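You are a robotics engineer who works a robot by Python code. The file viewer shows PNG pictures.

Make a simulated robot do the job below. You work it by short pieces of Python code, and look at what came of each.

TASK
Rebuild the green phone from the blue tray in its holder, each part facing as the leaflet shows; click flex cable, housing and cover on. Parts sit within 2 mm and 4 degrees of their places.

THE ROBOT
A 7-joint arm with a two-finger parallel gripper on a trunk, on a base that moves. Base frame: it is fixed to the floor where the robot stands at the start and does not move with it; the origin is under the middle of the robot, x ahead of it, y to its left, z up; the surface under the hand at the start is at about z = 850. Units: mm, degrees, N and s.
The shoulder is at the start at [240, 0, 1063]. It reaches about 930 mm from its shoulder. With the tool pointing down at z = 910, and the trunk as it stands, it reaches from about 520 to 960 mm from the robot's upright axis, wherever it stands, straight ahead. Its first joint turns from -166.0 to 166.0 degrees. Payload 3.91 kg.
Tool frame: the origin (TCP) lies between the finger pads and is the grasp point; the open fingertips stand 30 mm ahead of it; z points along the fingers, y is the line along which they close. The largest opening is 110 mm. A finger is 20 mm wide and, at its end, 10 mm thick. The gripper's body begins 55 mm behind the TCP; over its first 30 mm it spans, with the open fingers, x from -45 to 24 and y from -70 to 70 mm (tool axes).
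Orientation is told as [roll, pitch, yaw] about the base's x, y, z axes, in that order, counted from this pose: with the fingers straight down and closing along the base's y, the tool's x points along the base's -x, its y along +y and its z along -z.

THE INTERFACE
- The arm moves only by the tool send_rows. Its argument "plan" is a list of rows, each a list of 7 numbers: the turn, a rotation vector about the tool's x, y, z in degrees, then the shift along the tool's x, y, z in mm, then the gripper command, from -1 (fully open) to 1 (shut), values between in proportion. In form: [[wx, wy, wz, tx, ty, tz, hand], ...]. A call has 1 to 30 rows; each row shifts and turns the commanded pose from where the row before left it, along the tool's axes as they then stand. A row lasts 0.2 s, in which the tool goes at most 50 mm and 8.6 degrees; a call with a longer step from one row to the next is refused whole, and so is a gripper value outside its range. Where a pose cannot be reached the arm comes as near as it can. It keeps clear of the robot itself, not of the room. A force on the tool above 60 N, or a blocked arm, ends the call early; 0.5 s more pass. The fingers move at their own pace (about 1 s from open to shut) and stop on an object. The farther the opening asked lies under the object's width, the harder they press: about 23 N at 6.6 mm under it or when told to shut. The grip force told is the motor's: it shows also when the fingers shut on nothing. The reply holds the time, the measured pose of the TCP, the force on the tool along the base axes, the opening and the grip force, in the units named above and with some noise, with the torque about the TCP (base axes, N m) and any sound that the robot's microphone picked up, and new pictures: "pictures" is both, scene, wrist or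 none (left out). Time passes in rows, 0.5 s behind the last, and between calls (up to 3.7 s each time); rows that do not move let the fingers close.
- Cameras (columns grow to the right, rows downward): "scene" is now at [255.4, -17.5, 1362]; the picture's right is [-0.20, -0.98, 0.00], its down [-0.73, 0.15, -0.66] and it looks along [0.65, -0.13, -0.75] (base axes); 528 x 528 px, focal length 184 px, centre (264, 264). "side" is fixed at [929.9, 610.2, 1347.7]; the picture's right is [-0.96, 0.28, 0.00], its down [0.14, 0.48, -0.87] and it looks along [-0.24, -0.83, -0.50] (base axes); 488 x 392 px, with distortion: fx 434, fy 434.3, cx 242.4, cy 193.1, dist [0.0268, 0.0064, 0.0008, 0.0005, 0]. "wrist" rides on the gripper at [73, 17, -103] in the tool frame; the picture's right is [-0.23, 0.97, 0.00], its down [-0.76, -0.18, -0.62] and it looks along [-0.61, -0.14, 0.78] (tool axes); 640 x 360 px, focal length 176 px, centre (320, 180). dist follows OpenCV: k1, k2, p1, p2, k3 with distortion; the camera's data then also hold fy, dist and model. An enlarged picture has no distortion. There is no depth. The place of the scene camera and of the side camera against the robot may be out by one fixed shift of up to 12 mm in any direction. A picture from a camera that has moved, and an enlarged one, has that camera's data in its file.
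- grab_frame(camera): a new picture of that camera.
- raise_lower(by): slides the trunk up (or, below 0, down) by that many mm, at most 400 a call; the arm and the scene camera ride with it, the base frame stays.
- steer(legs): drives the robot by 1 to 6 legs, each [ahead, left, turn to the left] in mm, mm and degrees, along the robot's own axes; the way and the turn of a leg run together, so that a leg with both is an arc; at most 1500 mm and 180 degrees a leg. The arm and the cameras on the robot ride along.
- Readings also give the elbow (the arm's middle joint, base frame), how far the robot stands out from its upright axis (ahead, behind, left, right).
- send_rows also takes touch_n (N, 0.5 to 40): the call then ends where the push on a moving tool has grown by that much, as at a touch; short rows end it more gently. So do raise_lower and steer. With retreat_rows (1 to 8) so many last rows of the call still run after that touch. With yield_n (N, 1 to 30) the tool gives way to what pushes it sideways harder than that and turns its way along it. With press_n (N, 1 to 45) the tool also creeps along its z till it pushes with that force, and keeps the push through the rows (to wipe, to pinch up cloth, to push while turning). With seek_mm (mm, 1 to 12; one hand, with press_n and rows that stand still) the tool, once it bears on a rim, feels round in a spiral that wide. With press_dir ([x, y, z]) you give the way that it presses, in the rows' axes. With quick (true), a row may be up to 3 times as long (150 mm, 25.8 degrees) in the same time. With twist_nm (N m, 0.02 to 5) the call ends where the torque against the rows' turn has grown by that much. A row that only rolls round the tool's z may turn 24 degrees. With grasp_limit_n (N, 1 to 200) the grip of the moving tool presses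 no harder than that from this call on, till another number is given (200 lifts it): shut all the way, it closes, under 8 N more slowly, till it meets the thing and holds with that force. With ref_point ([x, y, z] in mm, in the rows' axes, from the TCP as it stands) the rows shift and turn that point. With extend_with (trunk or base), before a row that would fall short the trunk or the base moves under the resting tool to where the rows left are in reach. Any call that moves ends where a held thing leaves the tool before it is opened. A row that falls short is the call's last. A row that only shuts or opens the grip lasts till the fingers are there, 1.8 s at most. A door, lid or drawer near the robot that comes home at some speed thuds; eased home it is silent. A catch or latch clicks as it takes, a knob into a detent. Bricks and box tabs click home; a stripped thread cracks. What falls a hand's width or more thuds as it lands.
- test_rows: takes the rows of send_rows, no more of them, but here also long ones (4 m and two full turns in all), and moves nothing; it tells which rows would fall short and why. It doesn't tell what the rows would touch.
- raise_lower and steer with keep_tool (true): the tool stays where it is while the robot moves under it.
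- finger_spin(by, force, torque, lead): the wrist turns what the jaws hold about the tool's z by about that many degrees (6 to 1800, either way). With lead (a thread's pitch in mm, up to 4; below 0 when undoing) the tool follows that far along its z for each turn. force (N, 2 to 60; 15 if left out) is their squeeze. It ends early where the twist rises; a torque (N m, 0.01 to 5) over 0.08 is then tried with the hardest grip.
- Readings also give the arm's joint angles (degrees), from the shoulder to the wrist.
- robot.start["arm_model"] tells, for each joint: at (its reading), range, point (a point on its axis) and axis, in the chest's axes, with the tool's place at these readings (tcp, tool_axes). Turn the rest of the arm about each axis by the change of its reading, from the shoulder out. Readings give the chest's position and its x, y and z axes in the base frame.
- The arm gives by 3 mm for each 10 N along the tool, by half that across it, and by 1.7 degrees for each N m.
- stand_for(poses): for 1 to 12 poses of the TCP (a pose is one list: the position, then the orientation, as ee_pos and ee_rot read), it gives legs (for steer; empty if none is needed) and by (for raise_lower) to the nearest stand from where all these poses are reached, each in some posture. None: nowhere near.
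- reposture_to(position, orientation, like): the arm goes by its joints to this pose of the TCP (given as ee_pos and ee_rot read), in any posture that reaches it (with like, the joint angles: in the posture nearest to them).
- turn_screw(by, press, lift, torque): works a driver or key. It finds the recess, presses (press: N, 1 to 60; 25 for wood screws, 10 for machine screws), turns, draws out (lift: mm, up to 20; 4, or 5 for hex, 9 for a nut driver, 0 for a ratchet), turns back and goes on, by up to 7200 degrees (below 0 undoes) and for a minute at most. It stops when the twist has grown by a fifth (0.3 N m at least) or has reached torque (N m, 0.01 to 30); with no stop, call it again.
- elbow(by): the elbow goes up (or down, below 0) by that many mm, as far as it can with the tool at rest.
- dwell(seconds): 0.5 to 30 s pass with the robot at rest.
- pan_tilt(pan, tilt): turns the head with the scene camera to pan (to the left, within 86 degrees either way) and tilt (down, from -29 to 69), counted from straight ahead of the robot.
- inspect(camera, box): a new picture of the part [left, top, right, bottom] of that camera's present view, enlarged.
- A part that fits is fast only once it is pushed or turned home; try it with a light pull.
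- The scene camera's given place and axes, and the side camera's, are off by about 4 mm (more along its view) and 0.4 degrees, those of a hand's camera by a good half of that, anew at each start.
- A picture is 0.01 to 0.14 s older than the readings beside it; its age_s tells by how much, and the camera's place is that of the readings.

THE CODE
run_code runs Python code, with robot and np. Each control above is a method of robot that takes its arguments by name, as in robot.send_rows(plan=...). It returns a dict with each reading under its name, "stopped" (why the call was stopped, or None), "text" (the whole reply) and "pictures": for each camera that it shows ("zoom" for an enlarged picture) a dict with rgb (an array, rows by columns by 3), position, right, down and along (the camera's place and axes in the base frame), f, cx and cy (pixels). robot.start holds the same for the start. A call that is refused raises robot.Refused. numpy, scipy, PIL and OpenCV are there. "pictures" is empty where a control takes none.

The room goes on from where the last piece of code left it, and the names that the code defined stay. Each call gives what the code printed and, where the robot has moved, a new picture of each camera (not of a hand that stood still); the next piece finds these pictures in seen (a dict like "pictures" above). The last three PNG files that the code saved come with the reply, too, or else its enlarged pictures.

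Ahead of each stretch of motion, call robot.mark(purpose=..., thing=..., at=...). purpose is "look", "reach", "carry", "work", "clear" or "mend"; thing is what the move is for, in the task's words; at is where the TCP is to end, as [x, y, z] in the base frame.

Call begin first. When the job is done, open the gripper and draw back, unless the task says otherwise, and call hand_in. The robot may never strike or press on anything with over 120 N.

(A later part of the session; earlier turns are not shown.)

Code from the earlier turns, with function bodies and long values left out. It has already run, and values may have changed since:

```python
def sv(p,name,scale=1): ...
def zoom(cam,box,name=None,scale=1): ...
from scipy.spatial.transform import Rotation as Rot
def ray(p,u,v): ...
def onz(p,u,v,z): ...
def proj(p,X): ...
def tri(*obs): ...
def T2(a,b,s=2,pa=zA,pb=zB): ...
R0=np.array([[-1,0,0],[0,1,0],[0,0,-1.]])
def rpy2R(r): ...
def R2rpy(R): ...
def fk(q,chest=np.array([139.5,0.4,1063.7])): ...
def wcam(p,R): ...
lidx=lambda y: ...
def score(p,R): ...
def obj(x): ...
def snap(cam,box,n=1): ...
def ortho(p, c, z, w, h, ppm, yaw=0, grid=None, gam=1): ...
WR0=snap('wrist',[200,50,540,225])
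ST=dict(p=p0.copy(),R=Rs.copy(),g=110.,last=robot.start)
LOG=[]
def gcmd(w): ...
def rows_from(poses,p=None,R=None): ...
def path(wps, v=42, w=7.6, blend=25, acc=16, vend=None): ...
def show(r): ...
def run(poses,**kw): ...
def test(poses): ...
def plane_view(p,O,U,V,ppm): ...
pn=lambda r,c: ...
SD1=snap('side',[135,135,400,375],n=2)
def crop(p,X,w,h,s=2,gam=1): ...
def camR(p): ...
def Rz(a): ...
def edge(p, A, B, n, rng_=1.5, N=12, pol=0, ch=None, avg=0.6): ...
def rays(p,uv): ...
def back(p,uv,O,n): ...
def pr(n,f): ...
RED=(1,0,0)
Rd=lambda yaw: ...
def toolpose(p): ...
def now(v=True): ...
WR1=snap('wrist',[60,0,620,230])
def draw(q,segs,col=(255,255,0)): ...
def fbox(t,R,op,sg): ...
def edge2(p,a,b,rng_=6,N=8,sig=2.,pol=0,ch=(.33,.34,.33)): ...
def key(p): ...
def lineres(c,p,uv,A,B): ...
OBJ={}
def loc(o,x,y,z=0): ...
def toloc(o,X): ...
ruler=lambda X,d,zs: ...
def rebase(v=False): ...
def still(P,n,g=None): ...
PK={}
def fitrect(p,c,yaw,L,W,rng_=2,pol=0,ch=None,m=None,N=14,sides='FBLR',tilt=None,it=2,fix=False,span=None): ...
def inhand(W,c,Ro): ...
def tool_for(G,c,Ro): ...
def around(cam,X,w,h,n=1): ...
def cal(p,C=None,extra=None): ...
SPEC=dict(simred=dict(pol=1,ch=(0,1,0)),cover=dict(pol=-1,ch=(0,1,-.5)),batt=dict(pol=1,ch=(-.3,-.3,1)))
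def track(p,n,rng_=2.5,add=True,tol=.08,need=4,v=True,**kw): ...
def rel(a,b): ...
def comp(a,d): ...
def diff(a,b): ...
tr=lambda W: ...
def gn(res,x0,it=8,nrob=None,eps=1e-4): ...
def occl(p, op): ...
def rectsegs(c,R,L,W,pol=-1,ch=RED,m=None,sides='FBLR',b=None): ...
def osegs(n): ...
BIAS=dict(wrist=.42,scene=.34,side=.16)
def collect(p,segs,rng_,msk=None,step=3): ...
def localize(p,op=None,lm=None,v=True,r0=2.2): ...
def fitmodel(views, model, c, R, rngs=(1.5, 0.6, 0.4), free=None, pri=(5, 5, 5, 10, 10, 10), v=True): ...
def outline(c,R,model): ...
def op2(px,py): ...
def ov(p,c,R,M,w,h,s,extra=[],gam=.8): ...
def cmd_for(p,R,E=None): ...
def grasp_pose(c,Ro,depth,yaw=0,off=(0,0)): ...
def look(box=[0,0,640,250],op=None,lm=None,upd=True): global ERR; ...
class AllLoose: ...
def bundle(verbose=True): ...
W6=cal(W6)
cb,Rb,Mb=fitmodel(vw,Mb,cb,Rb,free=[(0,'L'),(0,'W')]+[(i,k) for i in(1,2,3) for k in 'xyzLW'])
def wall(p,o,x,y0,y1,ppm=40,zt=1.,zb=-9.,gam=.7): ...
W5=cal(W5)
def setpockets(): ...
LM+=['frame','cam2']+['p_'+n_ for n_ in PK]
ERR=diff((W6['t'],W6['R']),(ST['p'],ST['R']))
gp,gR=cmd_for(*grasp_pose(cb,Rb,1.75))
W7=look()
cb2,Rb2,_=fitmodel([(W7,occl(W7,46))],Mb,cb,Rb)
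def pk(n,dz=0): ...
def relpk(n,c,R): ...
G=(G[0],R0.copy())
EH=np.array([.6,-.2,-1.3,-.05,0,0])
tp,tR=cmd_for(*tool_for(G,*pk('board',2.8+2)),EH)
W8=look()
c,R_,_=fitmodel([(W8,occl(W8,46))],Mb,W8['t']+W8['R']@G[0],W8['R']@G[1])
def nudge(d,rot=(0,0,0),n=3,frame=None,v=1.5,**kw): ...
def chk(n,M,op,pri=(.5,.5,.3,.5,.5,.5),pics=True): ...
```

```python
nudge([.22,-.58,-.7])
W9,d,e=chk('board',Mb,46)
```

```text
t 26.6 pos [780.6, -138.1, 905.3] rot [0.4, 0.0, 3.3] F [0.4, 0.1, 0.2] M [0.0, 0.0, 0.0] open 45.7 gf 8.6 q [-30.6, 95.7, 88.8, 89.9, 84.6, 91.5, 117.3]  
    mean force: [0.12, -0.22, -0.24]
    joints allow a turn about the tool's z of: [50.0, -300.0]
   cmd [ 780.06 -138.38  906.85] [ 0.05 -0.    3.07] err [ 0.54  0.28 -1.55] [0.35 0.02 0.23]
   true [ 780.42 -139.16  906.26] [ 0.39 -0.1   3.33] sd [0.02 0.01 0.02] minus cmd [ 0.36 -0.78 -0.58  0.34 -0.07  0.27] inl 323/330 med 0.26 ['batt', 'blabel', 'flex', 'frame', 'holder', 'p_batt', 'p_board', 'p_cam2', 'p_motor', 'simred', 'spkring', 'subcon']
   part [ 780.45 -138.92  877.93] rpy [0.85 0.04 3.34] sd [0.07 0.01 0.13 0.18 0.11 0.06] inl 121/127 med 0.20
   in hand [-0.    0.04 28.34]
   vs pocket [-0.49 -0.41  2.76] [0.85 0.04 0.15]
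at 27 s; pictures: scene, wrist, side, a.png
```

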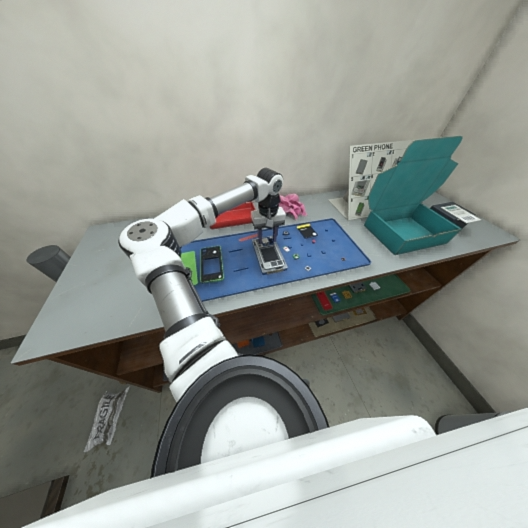

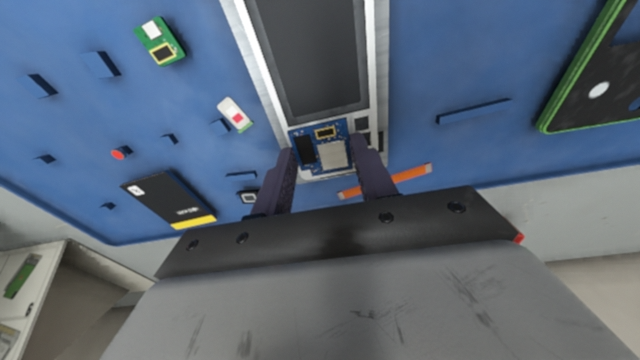

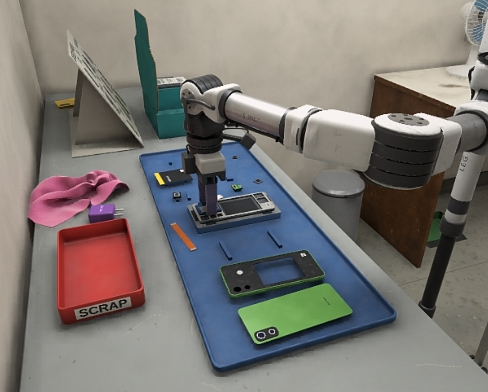

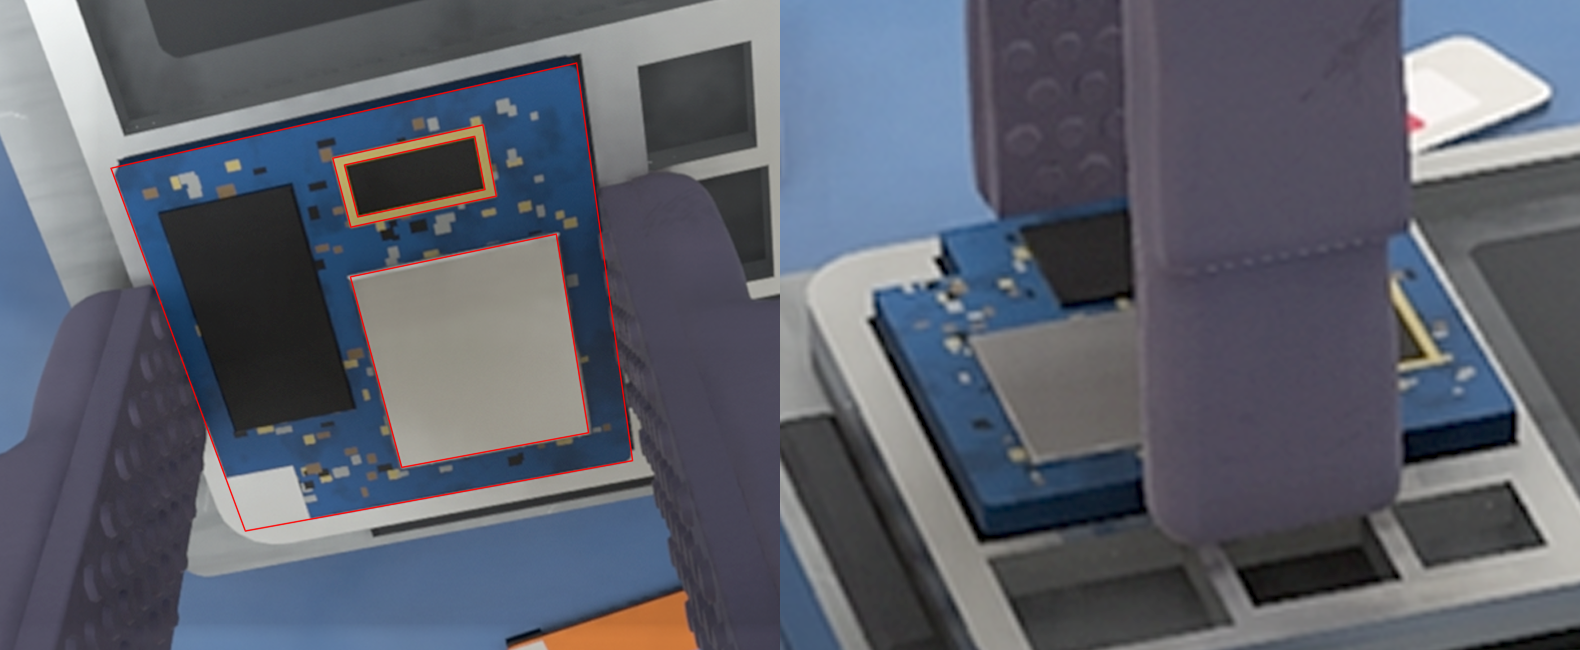

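```python
def step(d,rot=(0,0,0),n=3,v=2,g=None,**kw):
    R=Rot.from_rotvec(np.array(rot,float),degrees=True).as_matrix()@ST['R']
    return run(still(path([(ST['p']+np.array(d,float),R,g)],v=v,w=2,acc=max(3,v/2)),n),**kw)
step([0,1,0],[-1,-1,0])
W9,d,e=chk('board',Mb,46,pri=(.5,.5,.3,1,1,.5))
```

```text
t 27.7 pos [779.4, -135.6, 906.2] rot [-1.0, -1.0, 3.0] F [0.7, 0.4, -0.7] M [-0.01, 0.0, 0.01] open 45.7 gf 8.4 q [-31.8, 95.3, 88.3, 91.2, 85.1, 90.2, 117.6]  
    mean force: [-0.19, 0.22, -0.23]
    joints allow a turn about the tool's z of: [50.0, -300.0]
   cmd [ 780.06 -137.38  906.85] [-1.   -0.95  3.08] err [-0.66  1.78 -0.65] [ 0.01 -0.05 -0.08]
   true [ 780.04 -137.67  906.22] [-1.03 -0.98  2.96] sd [0.02 0.01 0.02] minus cmd [-0.02 -0.29 -0.63 -0.02 -0.04 -0.12] inl 331/331 med 0.21 ['batt', 'blabel', 'flex', 'frame', 'holder', 'p_batt', 'p_board', 'p_cam2', 'p_motor', 'simred', 'spkring', 'subcon']
   part [ 780.55 -138.1   877.89] rpy [-0.51 -0.85  2.97] sd [0.07 0.02 0.13 0.18 0.11 0.06] inl 121/127 med 0.22
   in hand [-0.    0.05 28.34]
   vs pocket [-0.35  0.4   2.72] [-0.51 -0.85 -0.21]
at 28 s; pictures: scene, wrist, side, a.png
```

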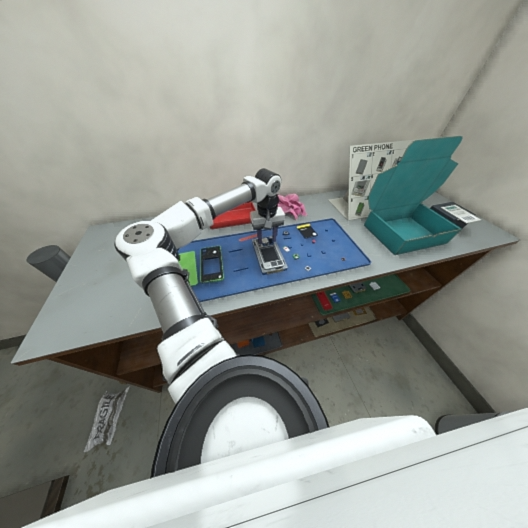

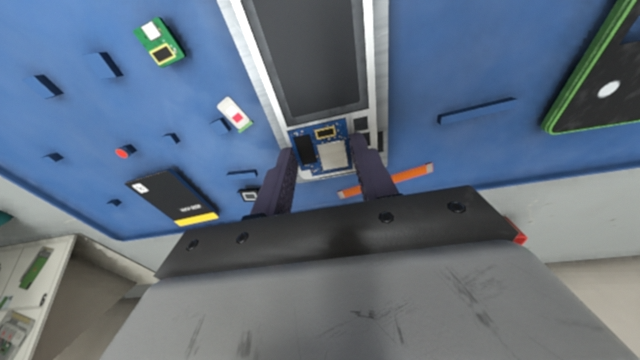

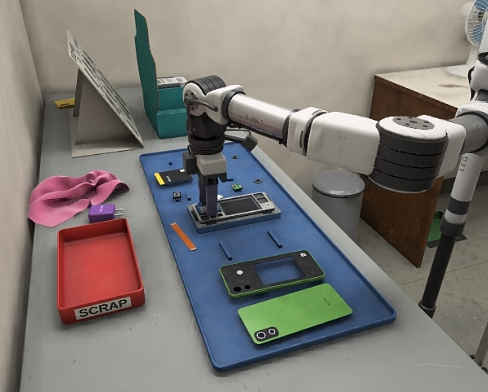

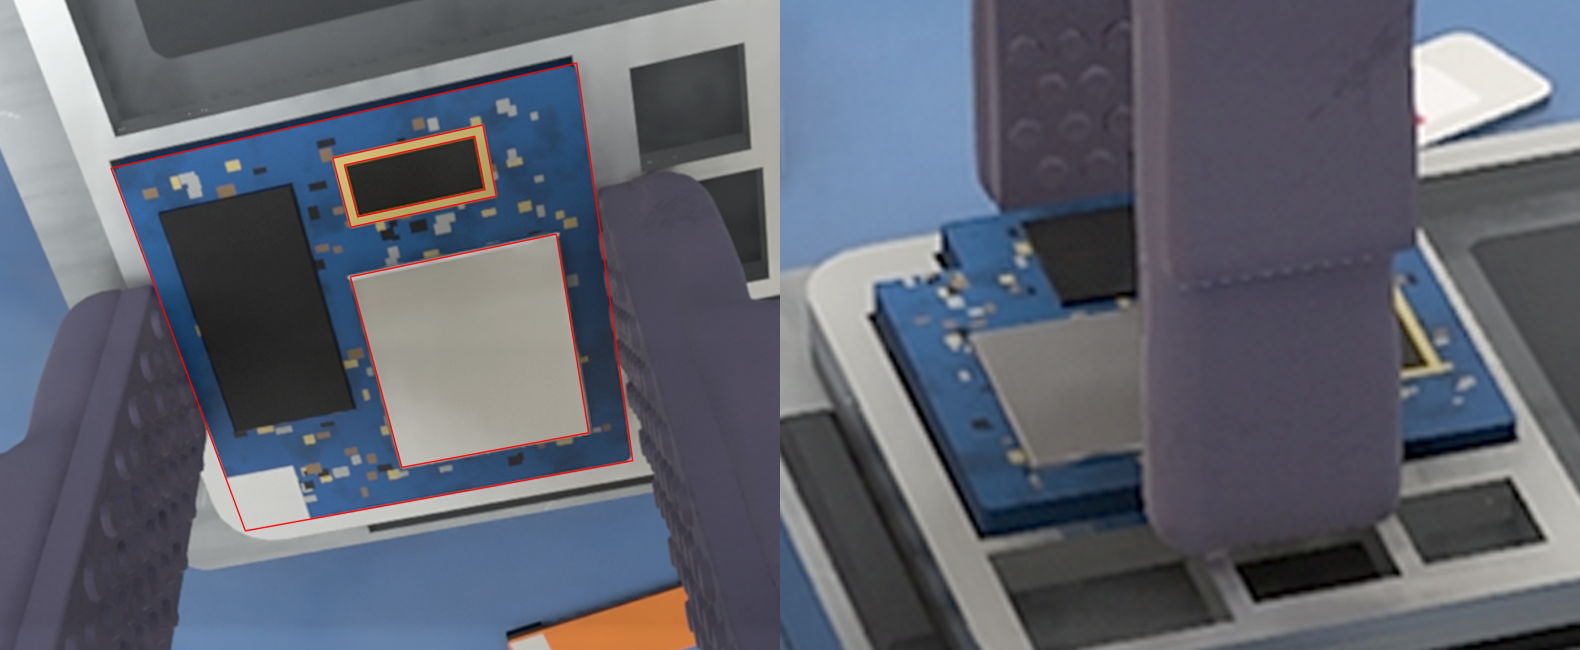

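```python
step([0,0,0],[-.45,-.4,0])
W9,d,e=chk('board',Mb,46,pri=(.5,.5,.3,1,1,.5))
```

```text
t 28.6 pos [779.9, -135.8, 906.1] rot [-1.2, -1.5, 3.0] F [0.7, -0.2, -0.2] M [-0.02, 0.01, -0.02] open 45.7 gf 8.0 q [-32.0, 95.3, 88.3, 91.5, 85.4, 89.8, 117.4]  
    mean force: [-0.15, -0.15, -0.12]
    joints allow a turn about the tool's z of: [50.0, -300.0]
   cmd [ 780.06 -137.38  906.85] [-1.47 -1.32  3.09] err [-0.16  1.58 -0.75] [ 0.28 -0.16 -0.08]
   true [ 780.59 -137.83  906.11] [-1.16 -1.48  2.97] sd [0.02 0.01 0.02] minus cmd [ 0.53 -0.45 -0.74  0.33 -0.14 -0.1 ] inl 334/334 med 0.21 ['batt', 'blabel', 'flex', 'frame', 'holder', 'p_batt', 'p_board', 'p_cam2', 'p_motor', 'simred', 'spkring', 'subcon']
   part [ 781.35 -138.32  877.79] rpy [-0.63 -1.35  2.99] sd [0.07 0.01 0.12 0.18 0.11 0.06] inl 122/127 med 0.22
   in hand [-0.    0.05 28.34]
   vs pocket [0.43 0.14 2.62] [-0.63 -1.35 -0.2 ]
at 29 s; pictures: scene, wrist, side, a.png
```

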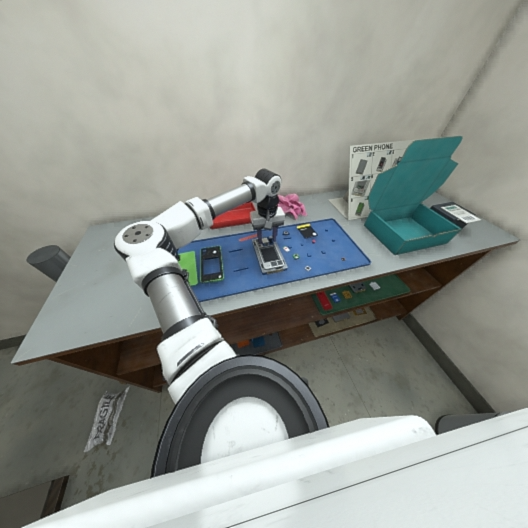

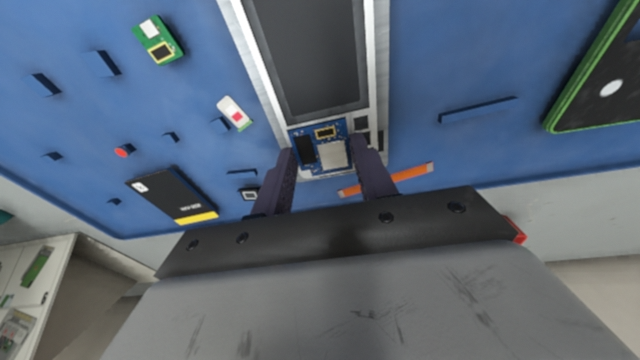

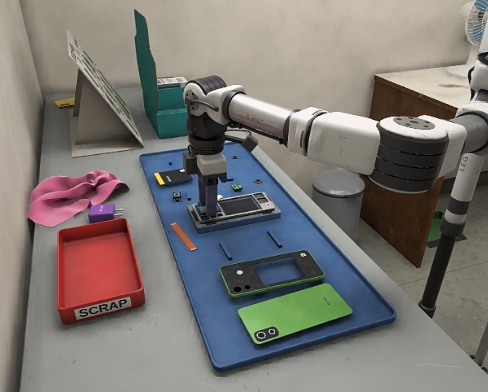

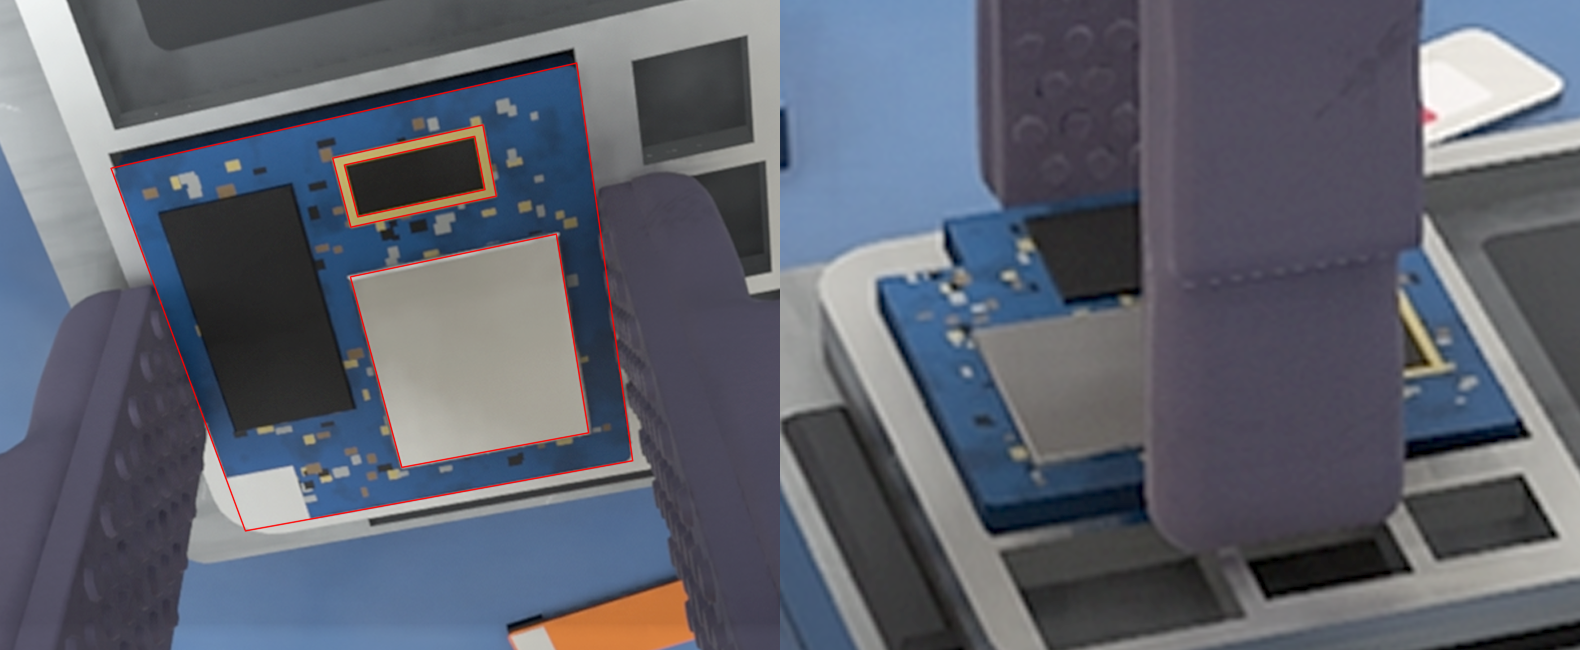

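```python
step([-.7,.15,-.3])
W9,d,e=chk('board',Mb,46,pri=(.5,.5,.3,1,1,.5))
for _,r in LOG: print(r['chest position'],r['robot x, y, heading'],r['elbow'])
```

```text
t 29.5 pos [779.0, -135.5, 906.1] rot [-1.3, -1.5, 3.0] F [-1.0, 0.5, -0.2] M [0.03, 0.0, -0.01] open 45.7 gf 8.2 q [-32.1, 95.3, 88.3, 91.7, 85.4, 89.8, 117.3]  
    mean force: [-0.06, -0.11, 0.15]
    joints allow a turn about the tool's z of: [50.0, -300.0]
   cmd [ 779.36 -137.23  906.55] [-1.47 -1.32  3.09] err [-0.36  1.73 -0.45] [ 0.18 -0.17 -0.08]
   true [ 779.63 -137.61  906.08] [-1.15 -1.45  2.97] sd [0.02 0.01 0.02] minus cmd [ 0.27 -0.38 -0.47  0.33 -0.11 -0.11] inl 325/330 med 0.27 ['batt', 'blabel', 'flex', 'frame', 'holder', 'p_batt', 'p_board', 'p_cam2', 'p_motor', 'simred', 'spkring', 'subcon']
   part [ 780.37 -138.09  877.76] rpy [-0.63 -1.32  2.98] sd [0.07 0.01 0.13 0.18 0.11 0.06] inl 119/123 med 0.23
   in hand [-0.    0.05 28.34]
   vs pocket [-0.53  0.42  2.59] [-0.63 -1.32 -0.2 ]
[139.5, 0.5, 1063.8] [-2.0, -3.2, 0.3] [564.4, -97.7, 1182.0]
[139.5, 0.4, 1063.6] [-2.0, -3.2, 0.3] [490.4, 257.0, 1107.3]
[139.5, 0.4, 1063.6] [-2.0, -3.2, 0.3] [487.6, 263.4, 1083.9]
[139.6, 0.4, 1063.6] [-2.0, -3.2, 0.3] [546.4, 183.7, 1098.4]
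[139.5, 0.4, 1063.6] [-2.0, -3.2, 0.3] [550.4, 183.3, 1097.6]
[139.5, 0.4, 1063.6] [-2.0, -3.2, 0.3] [546.3, 184.4, 1095.3]
[139.5, 0.4, 1063.6] [-2.0, -3.2, 0.3] [546.3, 184.4, 1095.3]
[140.4, 0.2, 1063.4] [-2.0, -3.2, 0.3] [589.2, 81.9, 1113.8]
[140.4, 0.2, 1063.4] [-2.0, -3.2, 0.3] [588.6, 79.2, 1108.4]
[140.4, 0.2, 1063.4] [-2.0, -3.2, 0.3] [564.2, 148.3, 1103.5]
[140.4, 0.2, 1063.4] [-2.0, -3.2, 0.3] [566.5, 154.5, 1098.7]
[140.4, 0.2, 1063.4] [-2.0, -3.2, 0.3] [563.7, 151.3, 1100.9]
[140.4, 0.2, 1063.4] [-2.0, -3.2, 0.3] [564.4, 157.3, 1096.3]
[140.4, 0.2, 1063.4] [-2.0, -3.2, 0.3] [561.6, 159.1, 1099.5]
[140.4, 0.2, 1063.4] [-2.0, -3.2, 0.3] [561.7, 162.0, 1097.6]
at 30 s; pictures: scene, wrist, side, a.png
```

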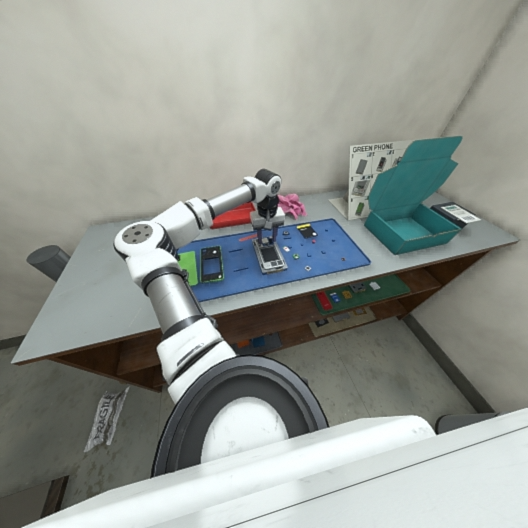

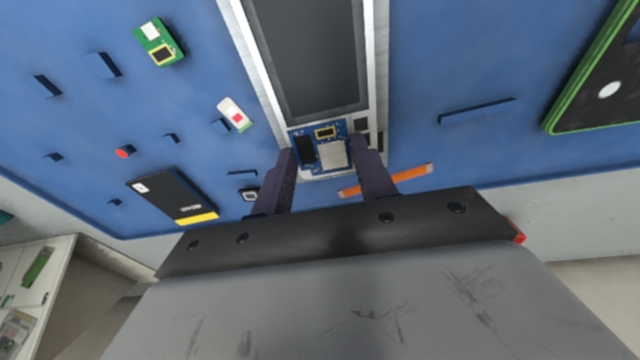

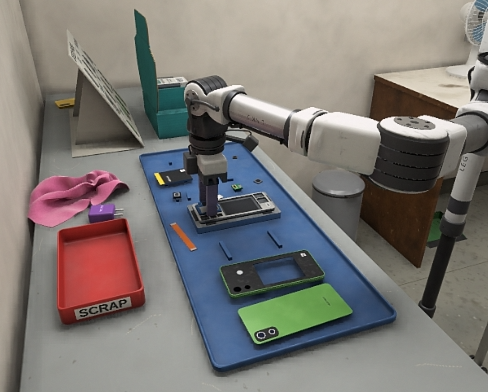

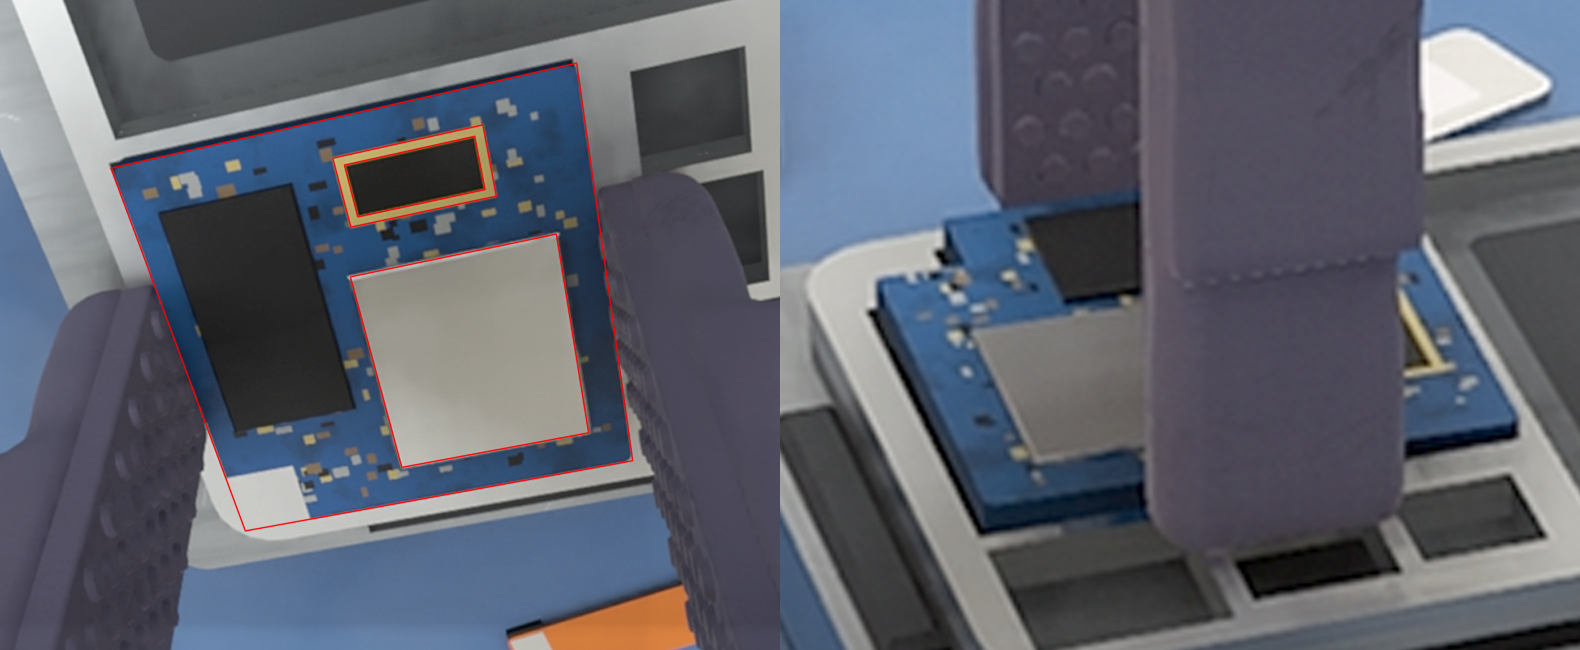

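```python
robot.mark(purpose='clear',thing='main board',at=(ST['p']+[0,0,20]).tolist())
r=run(still([],1,51))
LM=[n for n in LM if n!='frame' and not n.startswith('p_')]
W=look()
def FM(skip=()): return [dict(x=0,y=0,z=0,L=OBJ['frame'][4],W=OBJ['frame'][5])]+[dict(x=v[0],y=v[1],z=0,L=v[2],W=v[3],pol=1,ch=RED,m=9 if n=='board' else None) for n,v in PK.items() if n not in skip]
def upframe(views,skip=()):
    F=OBJ['frame'];c,R_,_=fitmodel(views,FM(skip),F[:3],Rz(F[3]),rngs=(.8,.5),pri=(1,1,.005,.002,.002,.5),v=False)
    yaw=Rot.from_matrix(R_).as_euler('xyz',degrees=True)[2];print('   frame moved',c-F[:3],round(yaw-F[3],2),'in holder',toloc(OBJ['holder'],c),round(yaw-OBJ['holder'][3],2))
    OBJ['frame']=np.r_[c[:2],F[2],yaw,F[4:]];setpockets()
D=around('side',OBJ['frame'][:3],125,60)
upframe([(W,occl(W,51)),(D,None)])
c,R_,_=fitmodel([(W,occl(W,51))],Mb[1:],*pk('board',-1.2));relpk('board',c,R_)
sv(np.hstack([ov(W,c,R_,Mb,600,500,1.3),crop(D,c,200,162.5,4,.7)['rgb']]),'a.png')
```

```text
t 30.7 pos [778.9, -135.5, 906.3] rot [-1.6, -1.3, 3.0] F [-0.2, 0.1, -0.3] M [-0.03, -0.01, -0.02] open 55.4 gf 0.1 q [-32.2, 95.2, 88.2, 91.7, 85.2, 89.7, 117.4]  
    mean force: [0.11, 0.12, 0.43]
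    joints allow a turn about the tool's z of: [50.0, -300.0]
   cmd [ 779.36 -137.23  906.55] [-1.47 -1.32  3.09] err [-0.46  1.73 -0.25] [-0.13  0.02 -0.09]
   true [ 779.59 -137.54  906.34] [-1.51 -1.32  2.94] sd [0.04 0.02 0.02] minus cmd [ 0.24 -0.31 -0.21 -0.04 -0.   -0.14] inl 202/203 med 0.22 ['batt', 'blabel', 'flex', 'holder', 'simred', 'spkring', 'subcon']
   frame moved [0.09 0.4  0.01] 0.18 in holder [0.34 0.15 6.94] 0.13
   part [ 781.19 -138.13  873.77] rpy [-0.28 -0.26  3.25] sd [0.09 0.02 0.15 0.35 0.17 0.06] inl 93/93 med 0.23
   vs pocket [ 0.15 -0.22 -1.39] [-0.28 -0.26 -0.12]
at 31 s; pictures: scene, wrist, side, a.png
```

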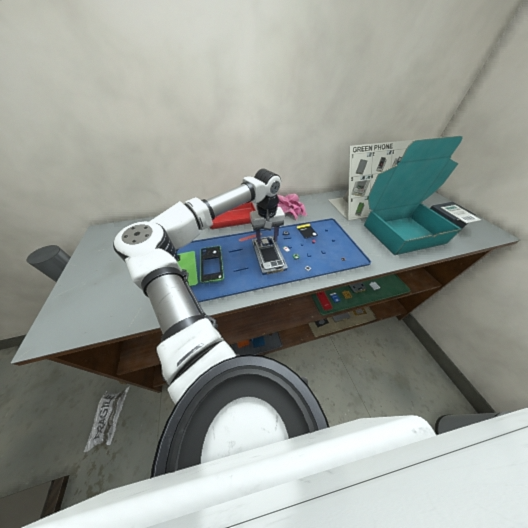

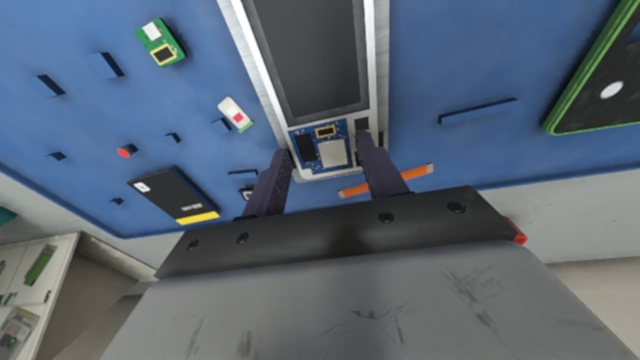

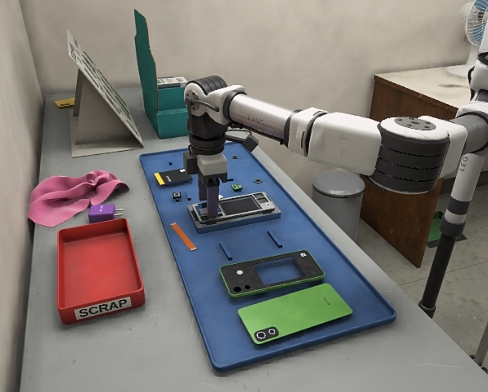

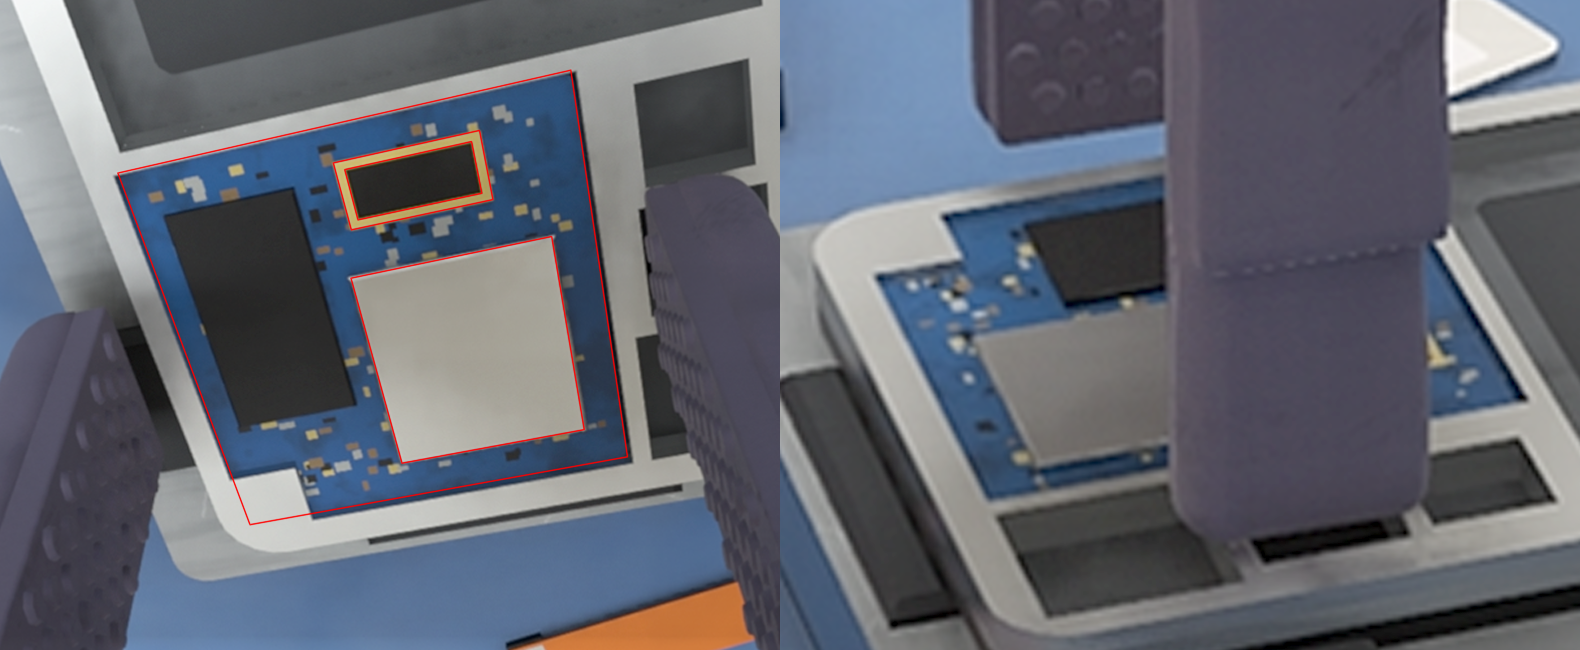

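```python
LM+=['frame']+['p_'+n_ for n_ in PK]
for n_ in PK: SPEC['p_'+n_]['ch']=RED
W13=W
ims=[]
for n,p in (('cam1',W7),('cam2',W7),('spkring',W13),('subcon',W13)):
    o=OBJ[n];ims.append(ortho(cal(p),o[:2] if n!='subcon' else loc(o,-5.5,2)[:2],o[2],30,30,13,o[3],5,.7))
ims2=[ortho(cal(SD1),OBJ[n][:2] if n!='subcon' else loc(OBJ[n],-5.5,2)[:2],OBJ[n][2],30,30,13,OBJ[n][3],5,.7) for n in('cam1','cam2','spkring','subcon')]
ims3=[ortho(cal(p),(758,-326.5),864.5,30,30,13,0,5,.7) for p in(W13,WR0,SD1,W5)]
sv(np.vstack([np.hstack(ims),np.hstack(ims2),np.hstack(ims3)]),'a.png')
```

```text
at 31 s; pictures: a.png
```

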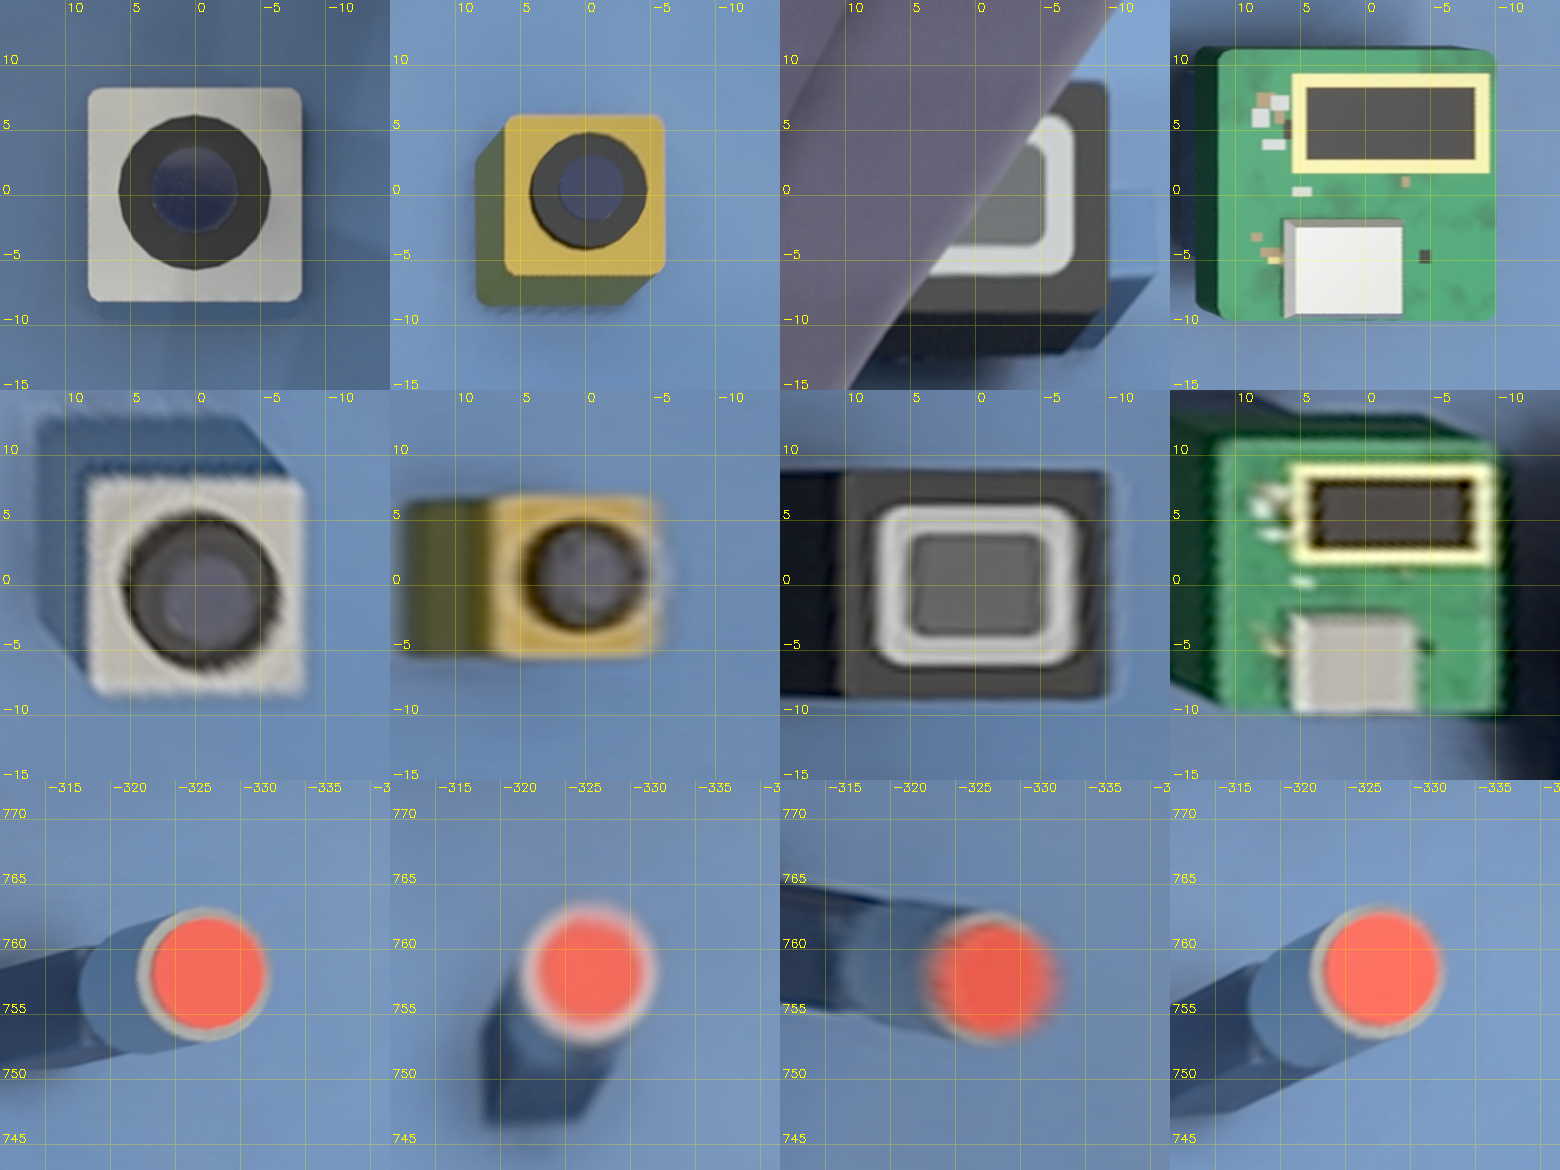

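```python
def modelsegs(c,R,model):
    o=[]
    for m in model:
        cc=c+R@[m['x'],m['y'],m['z']];kw={k:m[k] for k in('pol','ch','m','sides','b') if k in m}
        if m.get('circ'):
            kw['m']=m['L']/2-.15
            for a in (0,22.5,45,67.5): o+=rectsegs(cc,R@Rz(a),m['L'],m['L'],**kw)
        else: o+=rectsegs(cc,R,m['L'],m['W'],**kw)
    return o
def fitmodel(views,model,c,R,rngs=(1.5,.6,.4),free=None,pri=(5,5,5,10,10,10),v=True):
    free=free or [];model=[dict(m) for m in model];c0,R0_=np.array(c,float),R
    x=np.r_[np.zeros(6),[model[i][k] for i,k in free]];x00=x.copy()
    def build(x):
        for (i,k),val in zip(free,x[6:]): model[i][k]=val
        c=c0+x[:3];R=Rot.from_rotvec(x[3:6],degrees=True).as_matrix()@R0_
        return c,R,modelsegs(c,R,model)
    for rg in rngs:
        segs=build(x)[2]
        for i,s in enumerate(segs): s['i']=i
        ob=[(p,s['i'],uv) for p,msk in views for s,uv in collect(p,segs,rg,msk,step=1.5)]
        def res(x):
            sg=build(x)[2];return np.r_[np.concatenate([(lineres(p,p,uv,sg[i]['A'],sg[i]['B'])-BIAS[p['cam']]*sg[i]['b'])/.5 for p,i,uv in ob]),x[:6]/pri,(x[6:]-x00[6:])/2]
        x,sd_=gn(res,x,6,len(res(x))-len(x))
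    rr=res(x)[:-len(x)];c,R,_=build(x)
    if v: print('   part',c,'rpy',Rot.from_matrix(R).as_euler('xyz',degrees=True),'sd',sd_[:6],'inl %d/%d'%((abs(rr)<1.5).sum(),len(rr)),'med %.2f'%np.median(abs(rr)))
    if v and free:
        for m in model: print('     ',{k:round(float(m[k]),2) for k in 'xyzLW' if k in m})
    return c,R,model
def outline(c,R,model):
    a=np.linspace(0,2*np.pi,33)
    return [np.array([c+R@[m['x']+u*m['L']/2,m['y']+w*m.get('W',m['L'])/2,m['z']] for u,w in(zip(np.cos(a),np.sin(a)) if m.get('circ') else ((1,1),(1,-1),(-1,-1),(-1,1),(1,1)))]) for m in model]
LEV=(3,3,3,.002,.002,5)
Mm=[dict(x=0,y=0,z=0,L=8.6,circ=True,pol=1,ch=(-.5,1,0),b=0),dict(x=0,y=0,z=0,L=10.2,circ=True,pol=-1,ch=(1,0,-.5),b=0)]
cm,Rm,Mm=fitmodel([(cal(p),None) for p in(W13,WR0,W5)],Mm,(758.1,-327,864.6),np.eye(3),rngs=(.5,.4),pri=(3,3,3,.002,.002,.002),free=[(0,'L'),(1,'L')])
def fly(tp,tR,op,up=22,down=16,n=3,zc=None,v=30,op0=None,**kw):
    p=ST['p'];zc=max(p[2]+up,tp[2]+down) if zc is None else zc
    a=p.copy();a[2]=max(zc,p[2]+8);b=np.array(tp)-tR[:,2]*(zc-tp[2])
    return run(still(path([(a,None,op0),(b,tR,op),(tp,None,op)],v=v,acc=8,blend=18),n),**kw)
EH=np.array([.3,-.35,-.8,0,0,0])
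gp,gR=cmd_for(*grasp_pose(cm,Rz(3.3),1.9),EH)
robot.mark(purpose='reach',thing='vibration motor',at=gp.tolist())
r=fly(gp+[0,0,4],gR,20)
W=look();cm2,_,_=fitmodel([(W,occl(W,20))],Mm,cm,Rm,pri=(3,3,.01,.002,.002,.002),rngs=(.6,.4))
def two(W,c,R_,M,w=400): sv(np.hstack([ov(W,c,R_,M,w,w*.8125,800/w),crop(around('side',c,80,60),c,200,162.5,4,.7)['rgb']]),'a.png')
two(W,cm2,Rm,Mm)
```

```text
part [ 758.   -326.99  864.81] rpy [-0.  0. -0.] sd [0.02 0.05 0.04 0.   0.   0.  ] inl 396/402 med 0.38
      {'x': 0.0, 'y': 0.0, 'z': 0.0, 'L': 8.49}
      {'x': 0.0, 'y': 0.0, 'z': 0.0, 'L': 10.26}
t 34.0 pos [758.9, -324.7, 897.2] rot [0.0, -0.4, 3.0] F [0.1, -0.2, 0.6] M [0.03, -0.01, -0.03] open 20.3 gf 0.0 q [-5.7, 94.9, 90.4, 75.7, 85.4, 90.8, 107.0]  
    mean force: [-0.05, -0.07, 0.06]
    joints allow a turn about the tool's z of: [60.0, -280.0]
   cmd [ 757.7  -326.64  897.71] [0.  0.  3.3] err [ 1.2   1.94 -0.51] [ 0.02 -0.4  -0.3 ]
   true [ 757.9  -326.94  896.55] [-0.02 -0.25  3.04] sd [0.05 0.04 0.05] minus cmd [ 0.21 -0.3  -1.16 -0.01 -0.25 -0.26] inl 254/254 med 0.33 ['batt', 'blabel', 'flex', 'frame', 'holder', 'p_batt', 'p_board', 'p_cam1', 'p_cam2', 'p_motor', 'simred', 'subcon']
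   part [ 758.04 -326.66  864.81] rpy [-0.  0. -0.] sd [0.01 0.01 0.01 0.   0.   0.  ] inl 192/192 med 0.75
at 34 s; pictures: scene, wrist, side, a.png
```

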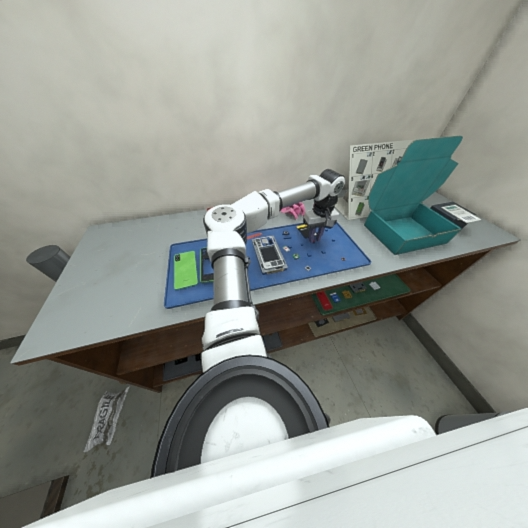

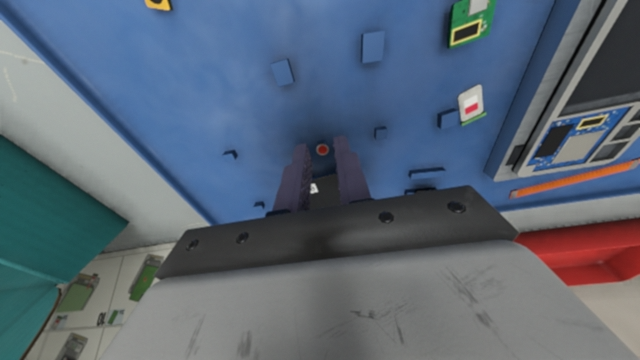

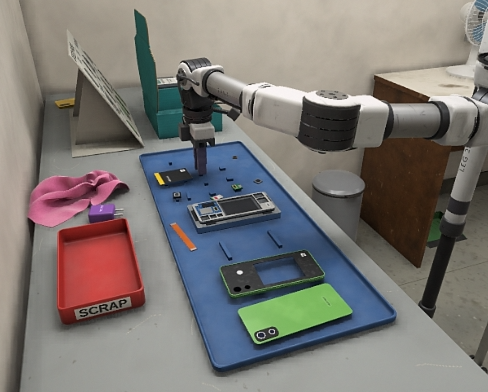

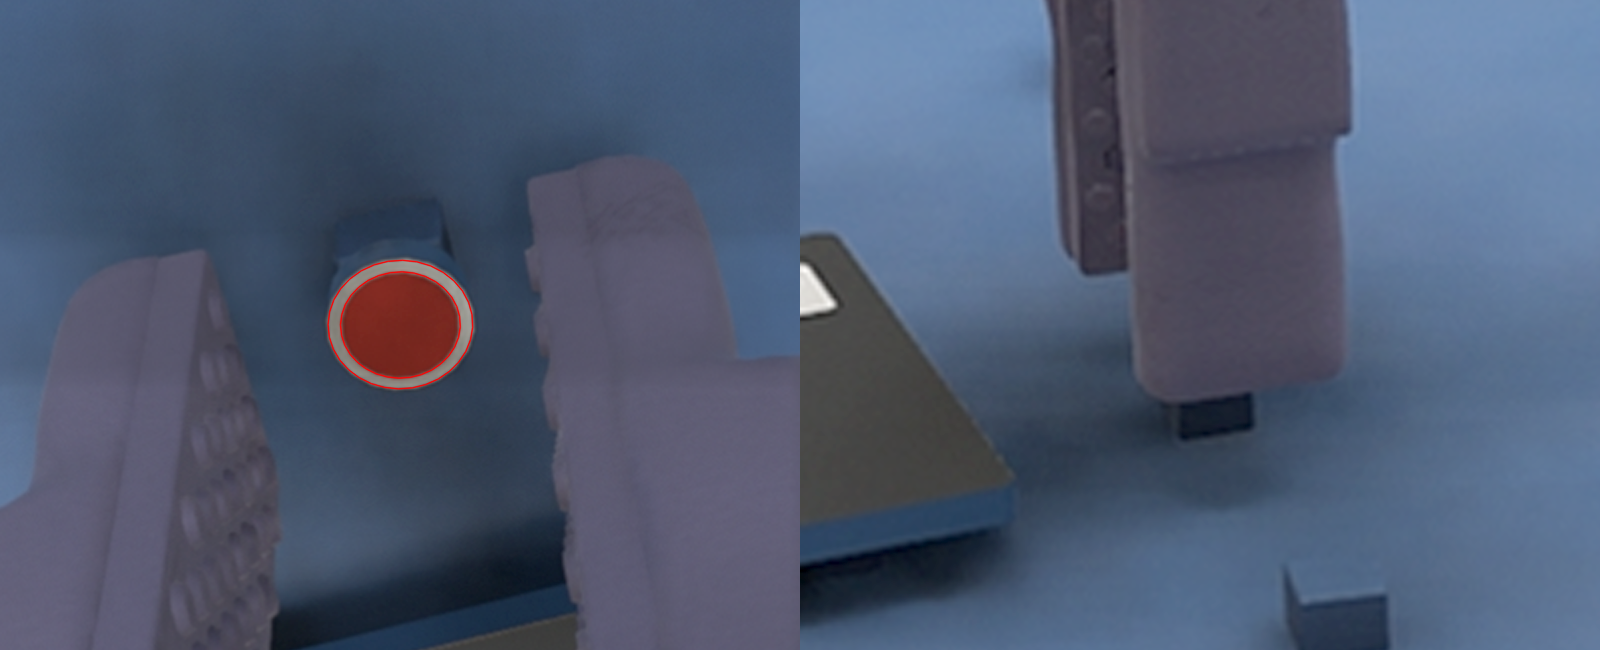

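```python
HIST=[]
def grip(c,Ro,depth,f=8,yaw=0,off=(0,0),keepR=True):
    gp,gR=grasp_pose(c,Ro,depth,yaw,off)
    tipnow=W['t']+W['R']@[0,0,30];tip=gp+gR@[0,0,30]
    if keepR: q,Q=ST['p']+tip-tipnow,ST['R']
    else: q,Q=cmd_for(gp,gR)
    return run(still(still([(q,Q,ST['g'])],2),1,0),grasp_limit_n=f)
r=grip(cm2,Rz(3.3),2.0,f=8)
W=look();cm3,_,_=fitmodel([(W,None)],Mm,cm2,Rm,pri=(3,3,.01,.002,.002,.002),rngs=(.6,.4))
G=inhand(W,cm3,W['R']@R0);print(G[0]);two(W,cm3,Rm,Mm,300)
```

```text
t 35.9 pos [757.4, -325.0, 893.8] rot [0.0, -0.3, 3.0] F [0.0, -0.3, 0.3] M [0.0, 0.0, -0.02] open 9.1 gf 13.6 q [-5.7, 94.6, 90.6, 75.7, 85.6, 90.5, 107.0]  
    mean force: [0.19, -0.07, -0.26]
    joints allow a turn about the tool's z of: [60.0, -280.0]
   cmd [ 757.7  -326.35  893.96] [0.  0.  3.3] err [-0.3   1.35 -0.16] [ 0.02 -0.3  -0.3 ]
   true [ 757.83 -326.99  893.19] [-0.07 -0.23  3.04] sd [0.05 0.04 0.12] minus cmd [ 0.13 -0.63 -0.77 -0.06 -0.24 -0.26] inl 237/238 med 0.42 ['batt', 'flex', 'frame', 'holder', 'p_batt', 'p_board', 'p_cam1', 'p_cam2', 'simred', 'subcon']
   part [ 757.31 -327.05  864.81] rpy [-0.  0. -0.] sd [0.01 0.01 0.01 0.   0.   0.  ] inl 156/162 med 0.71
[ 0.64 -0.   28.38]
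at 36 s; pictures: scene, wrist, side, a.png
```

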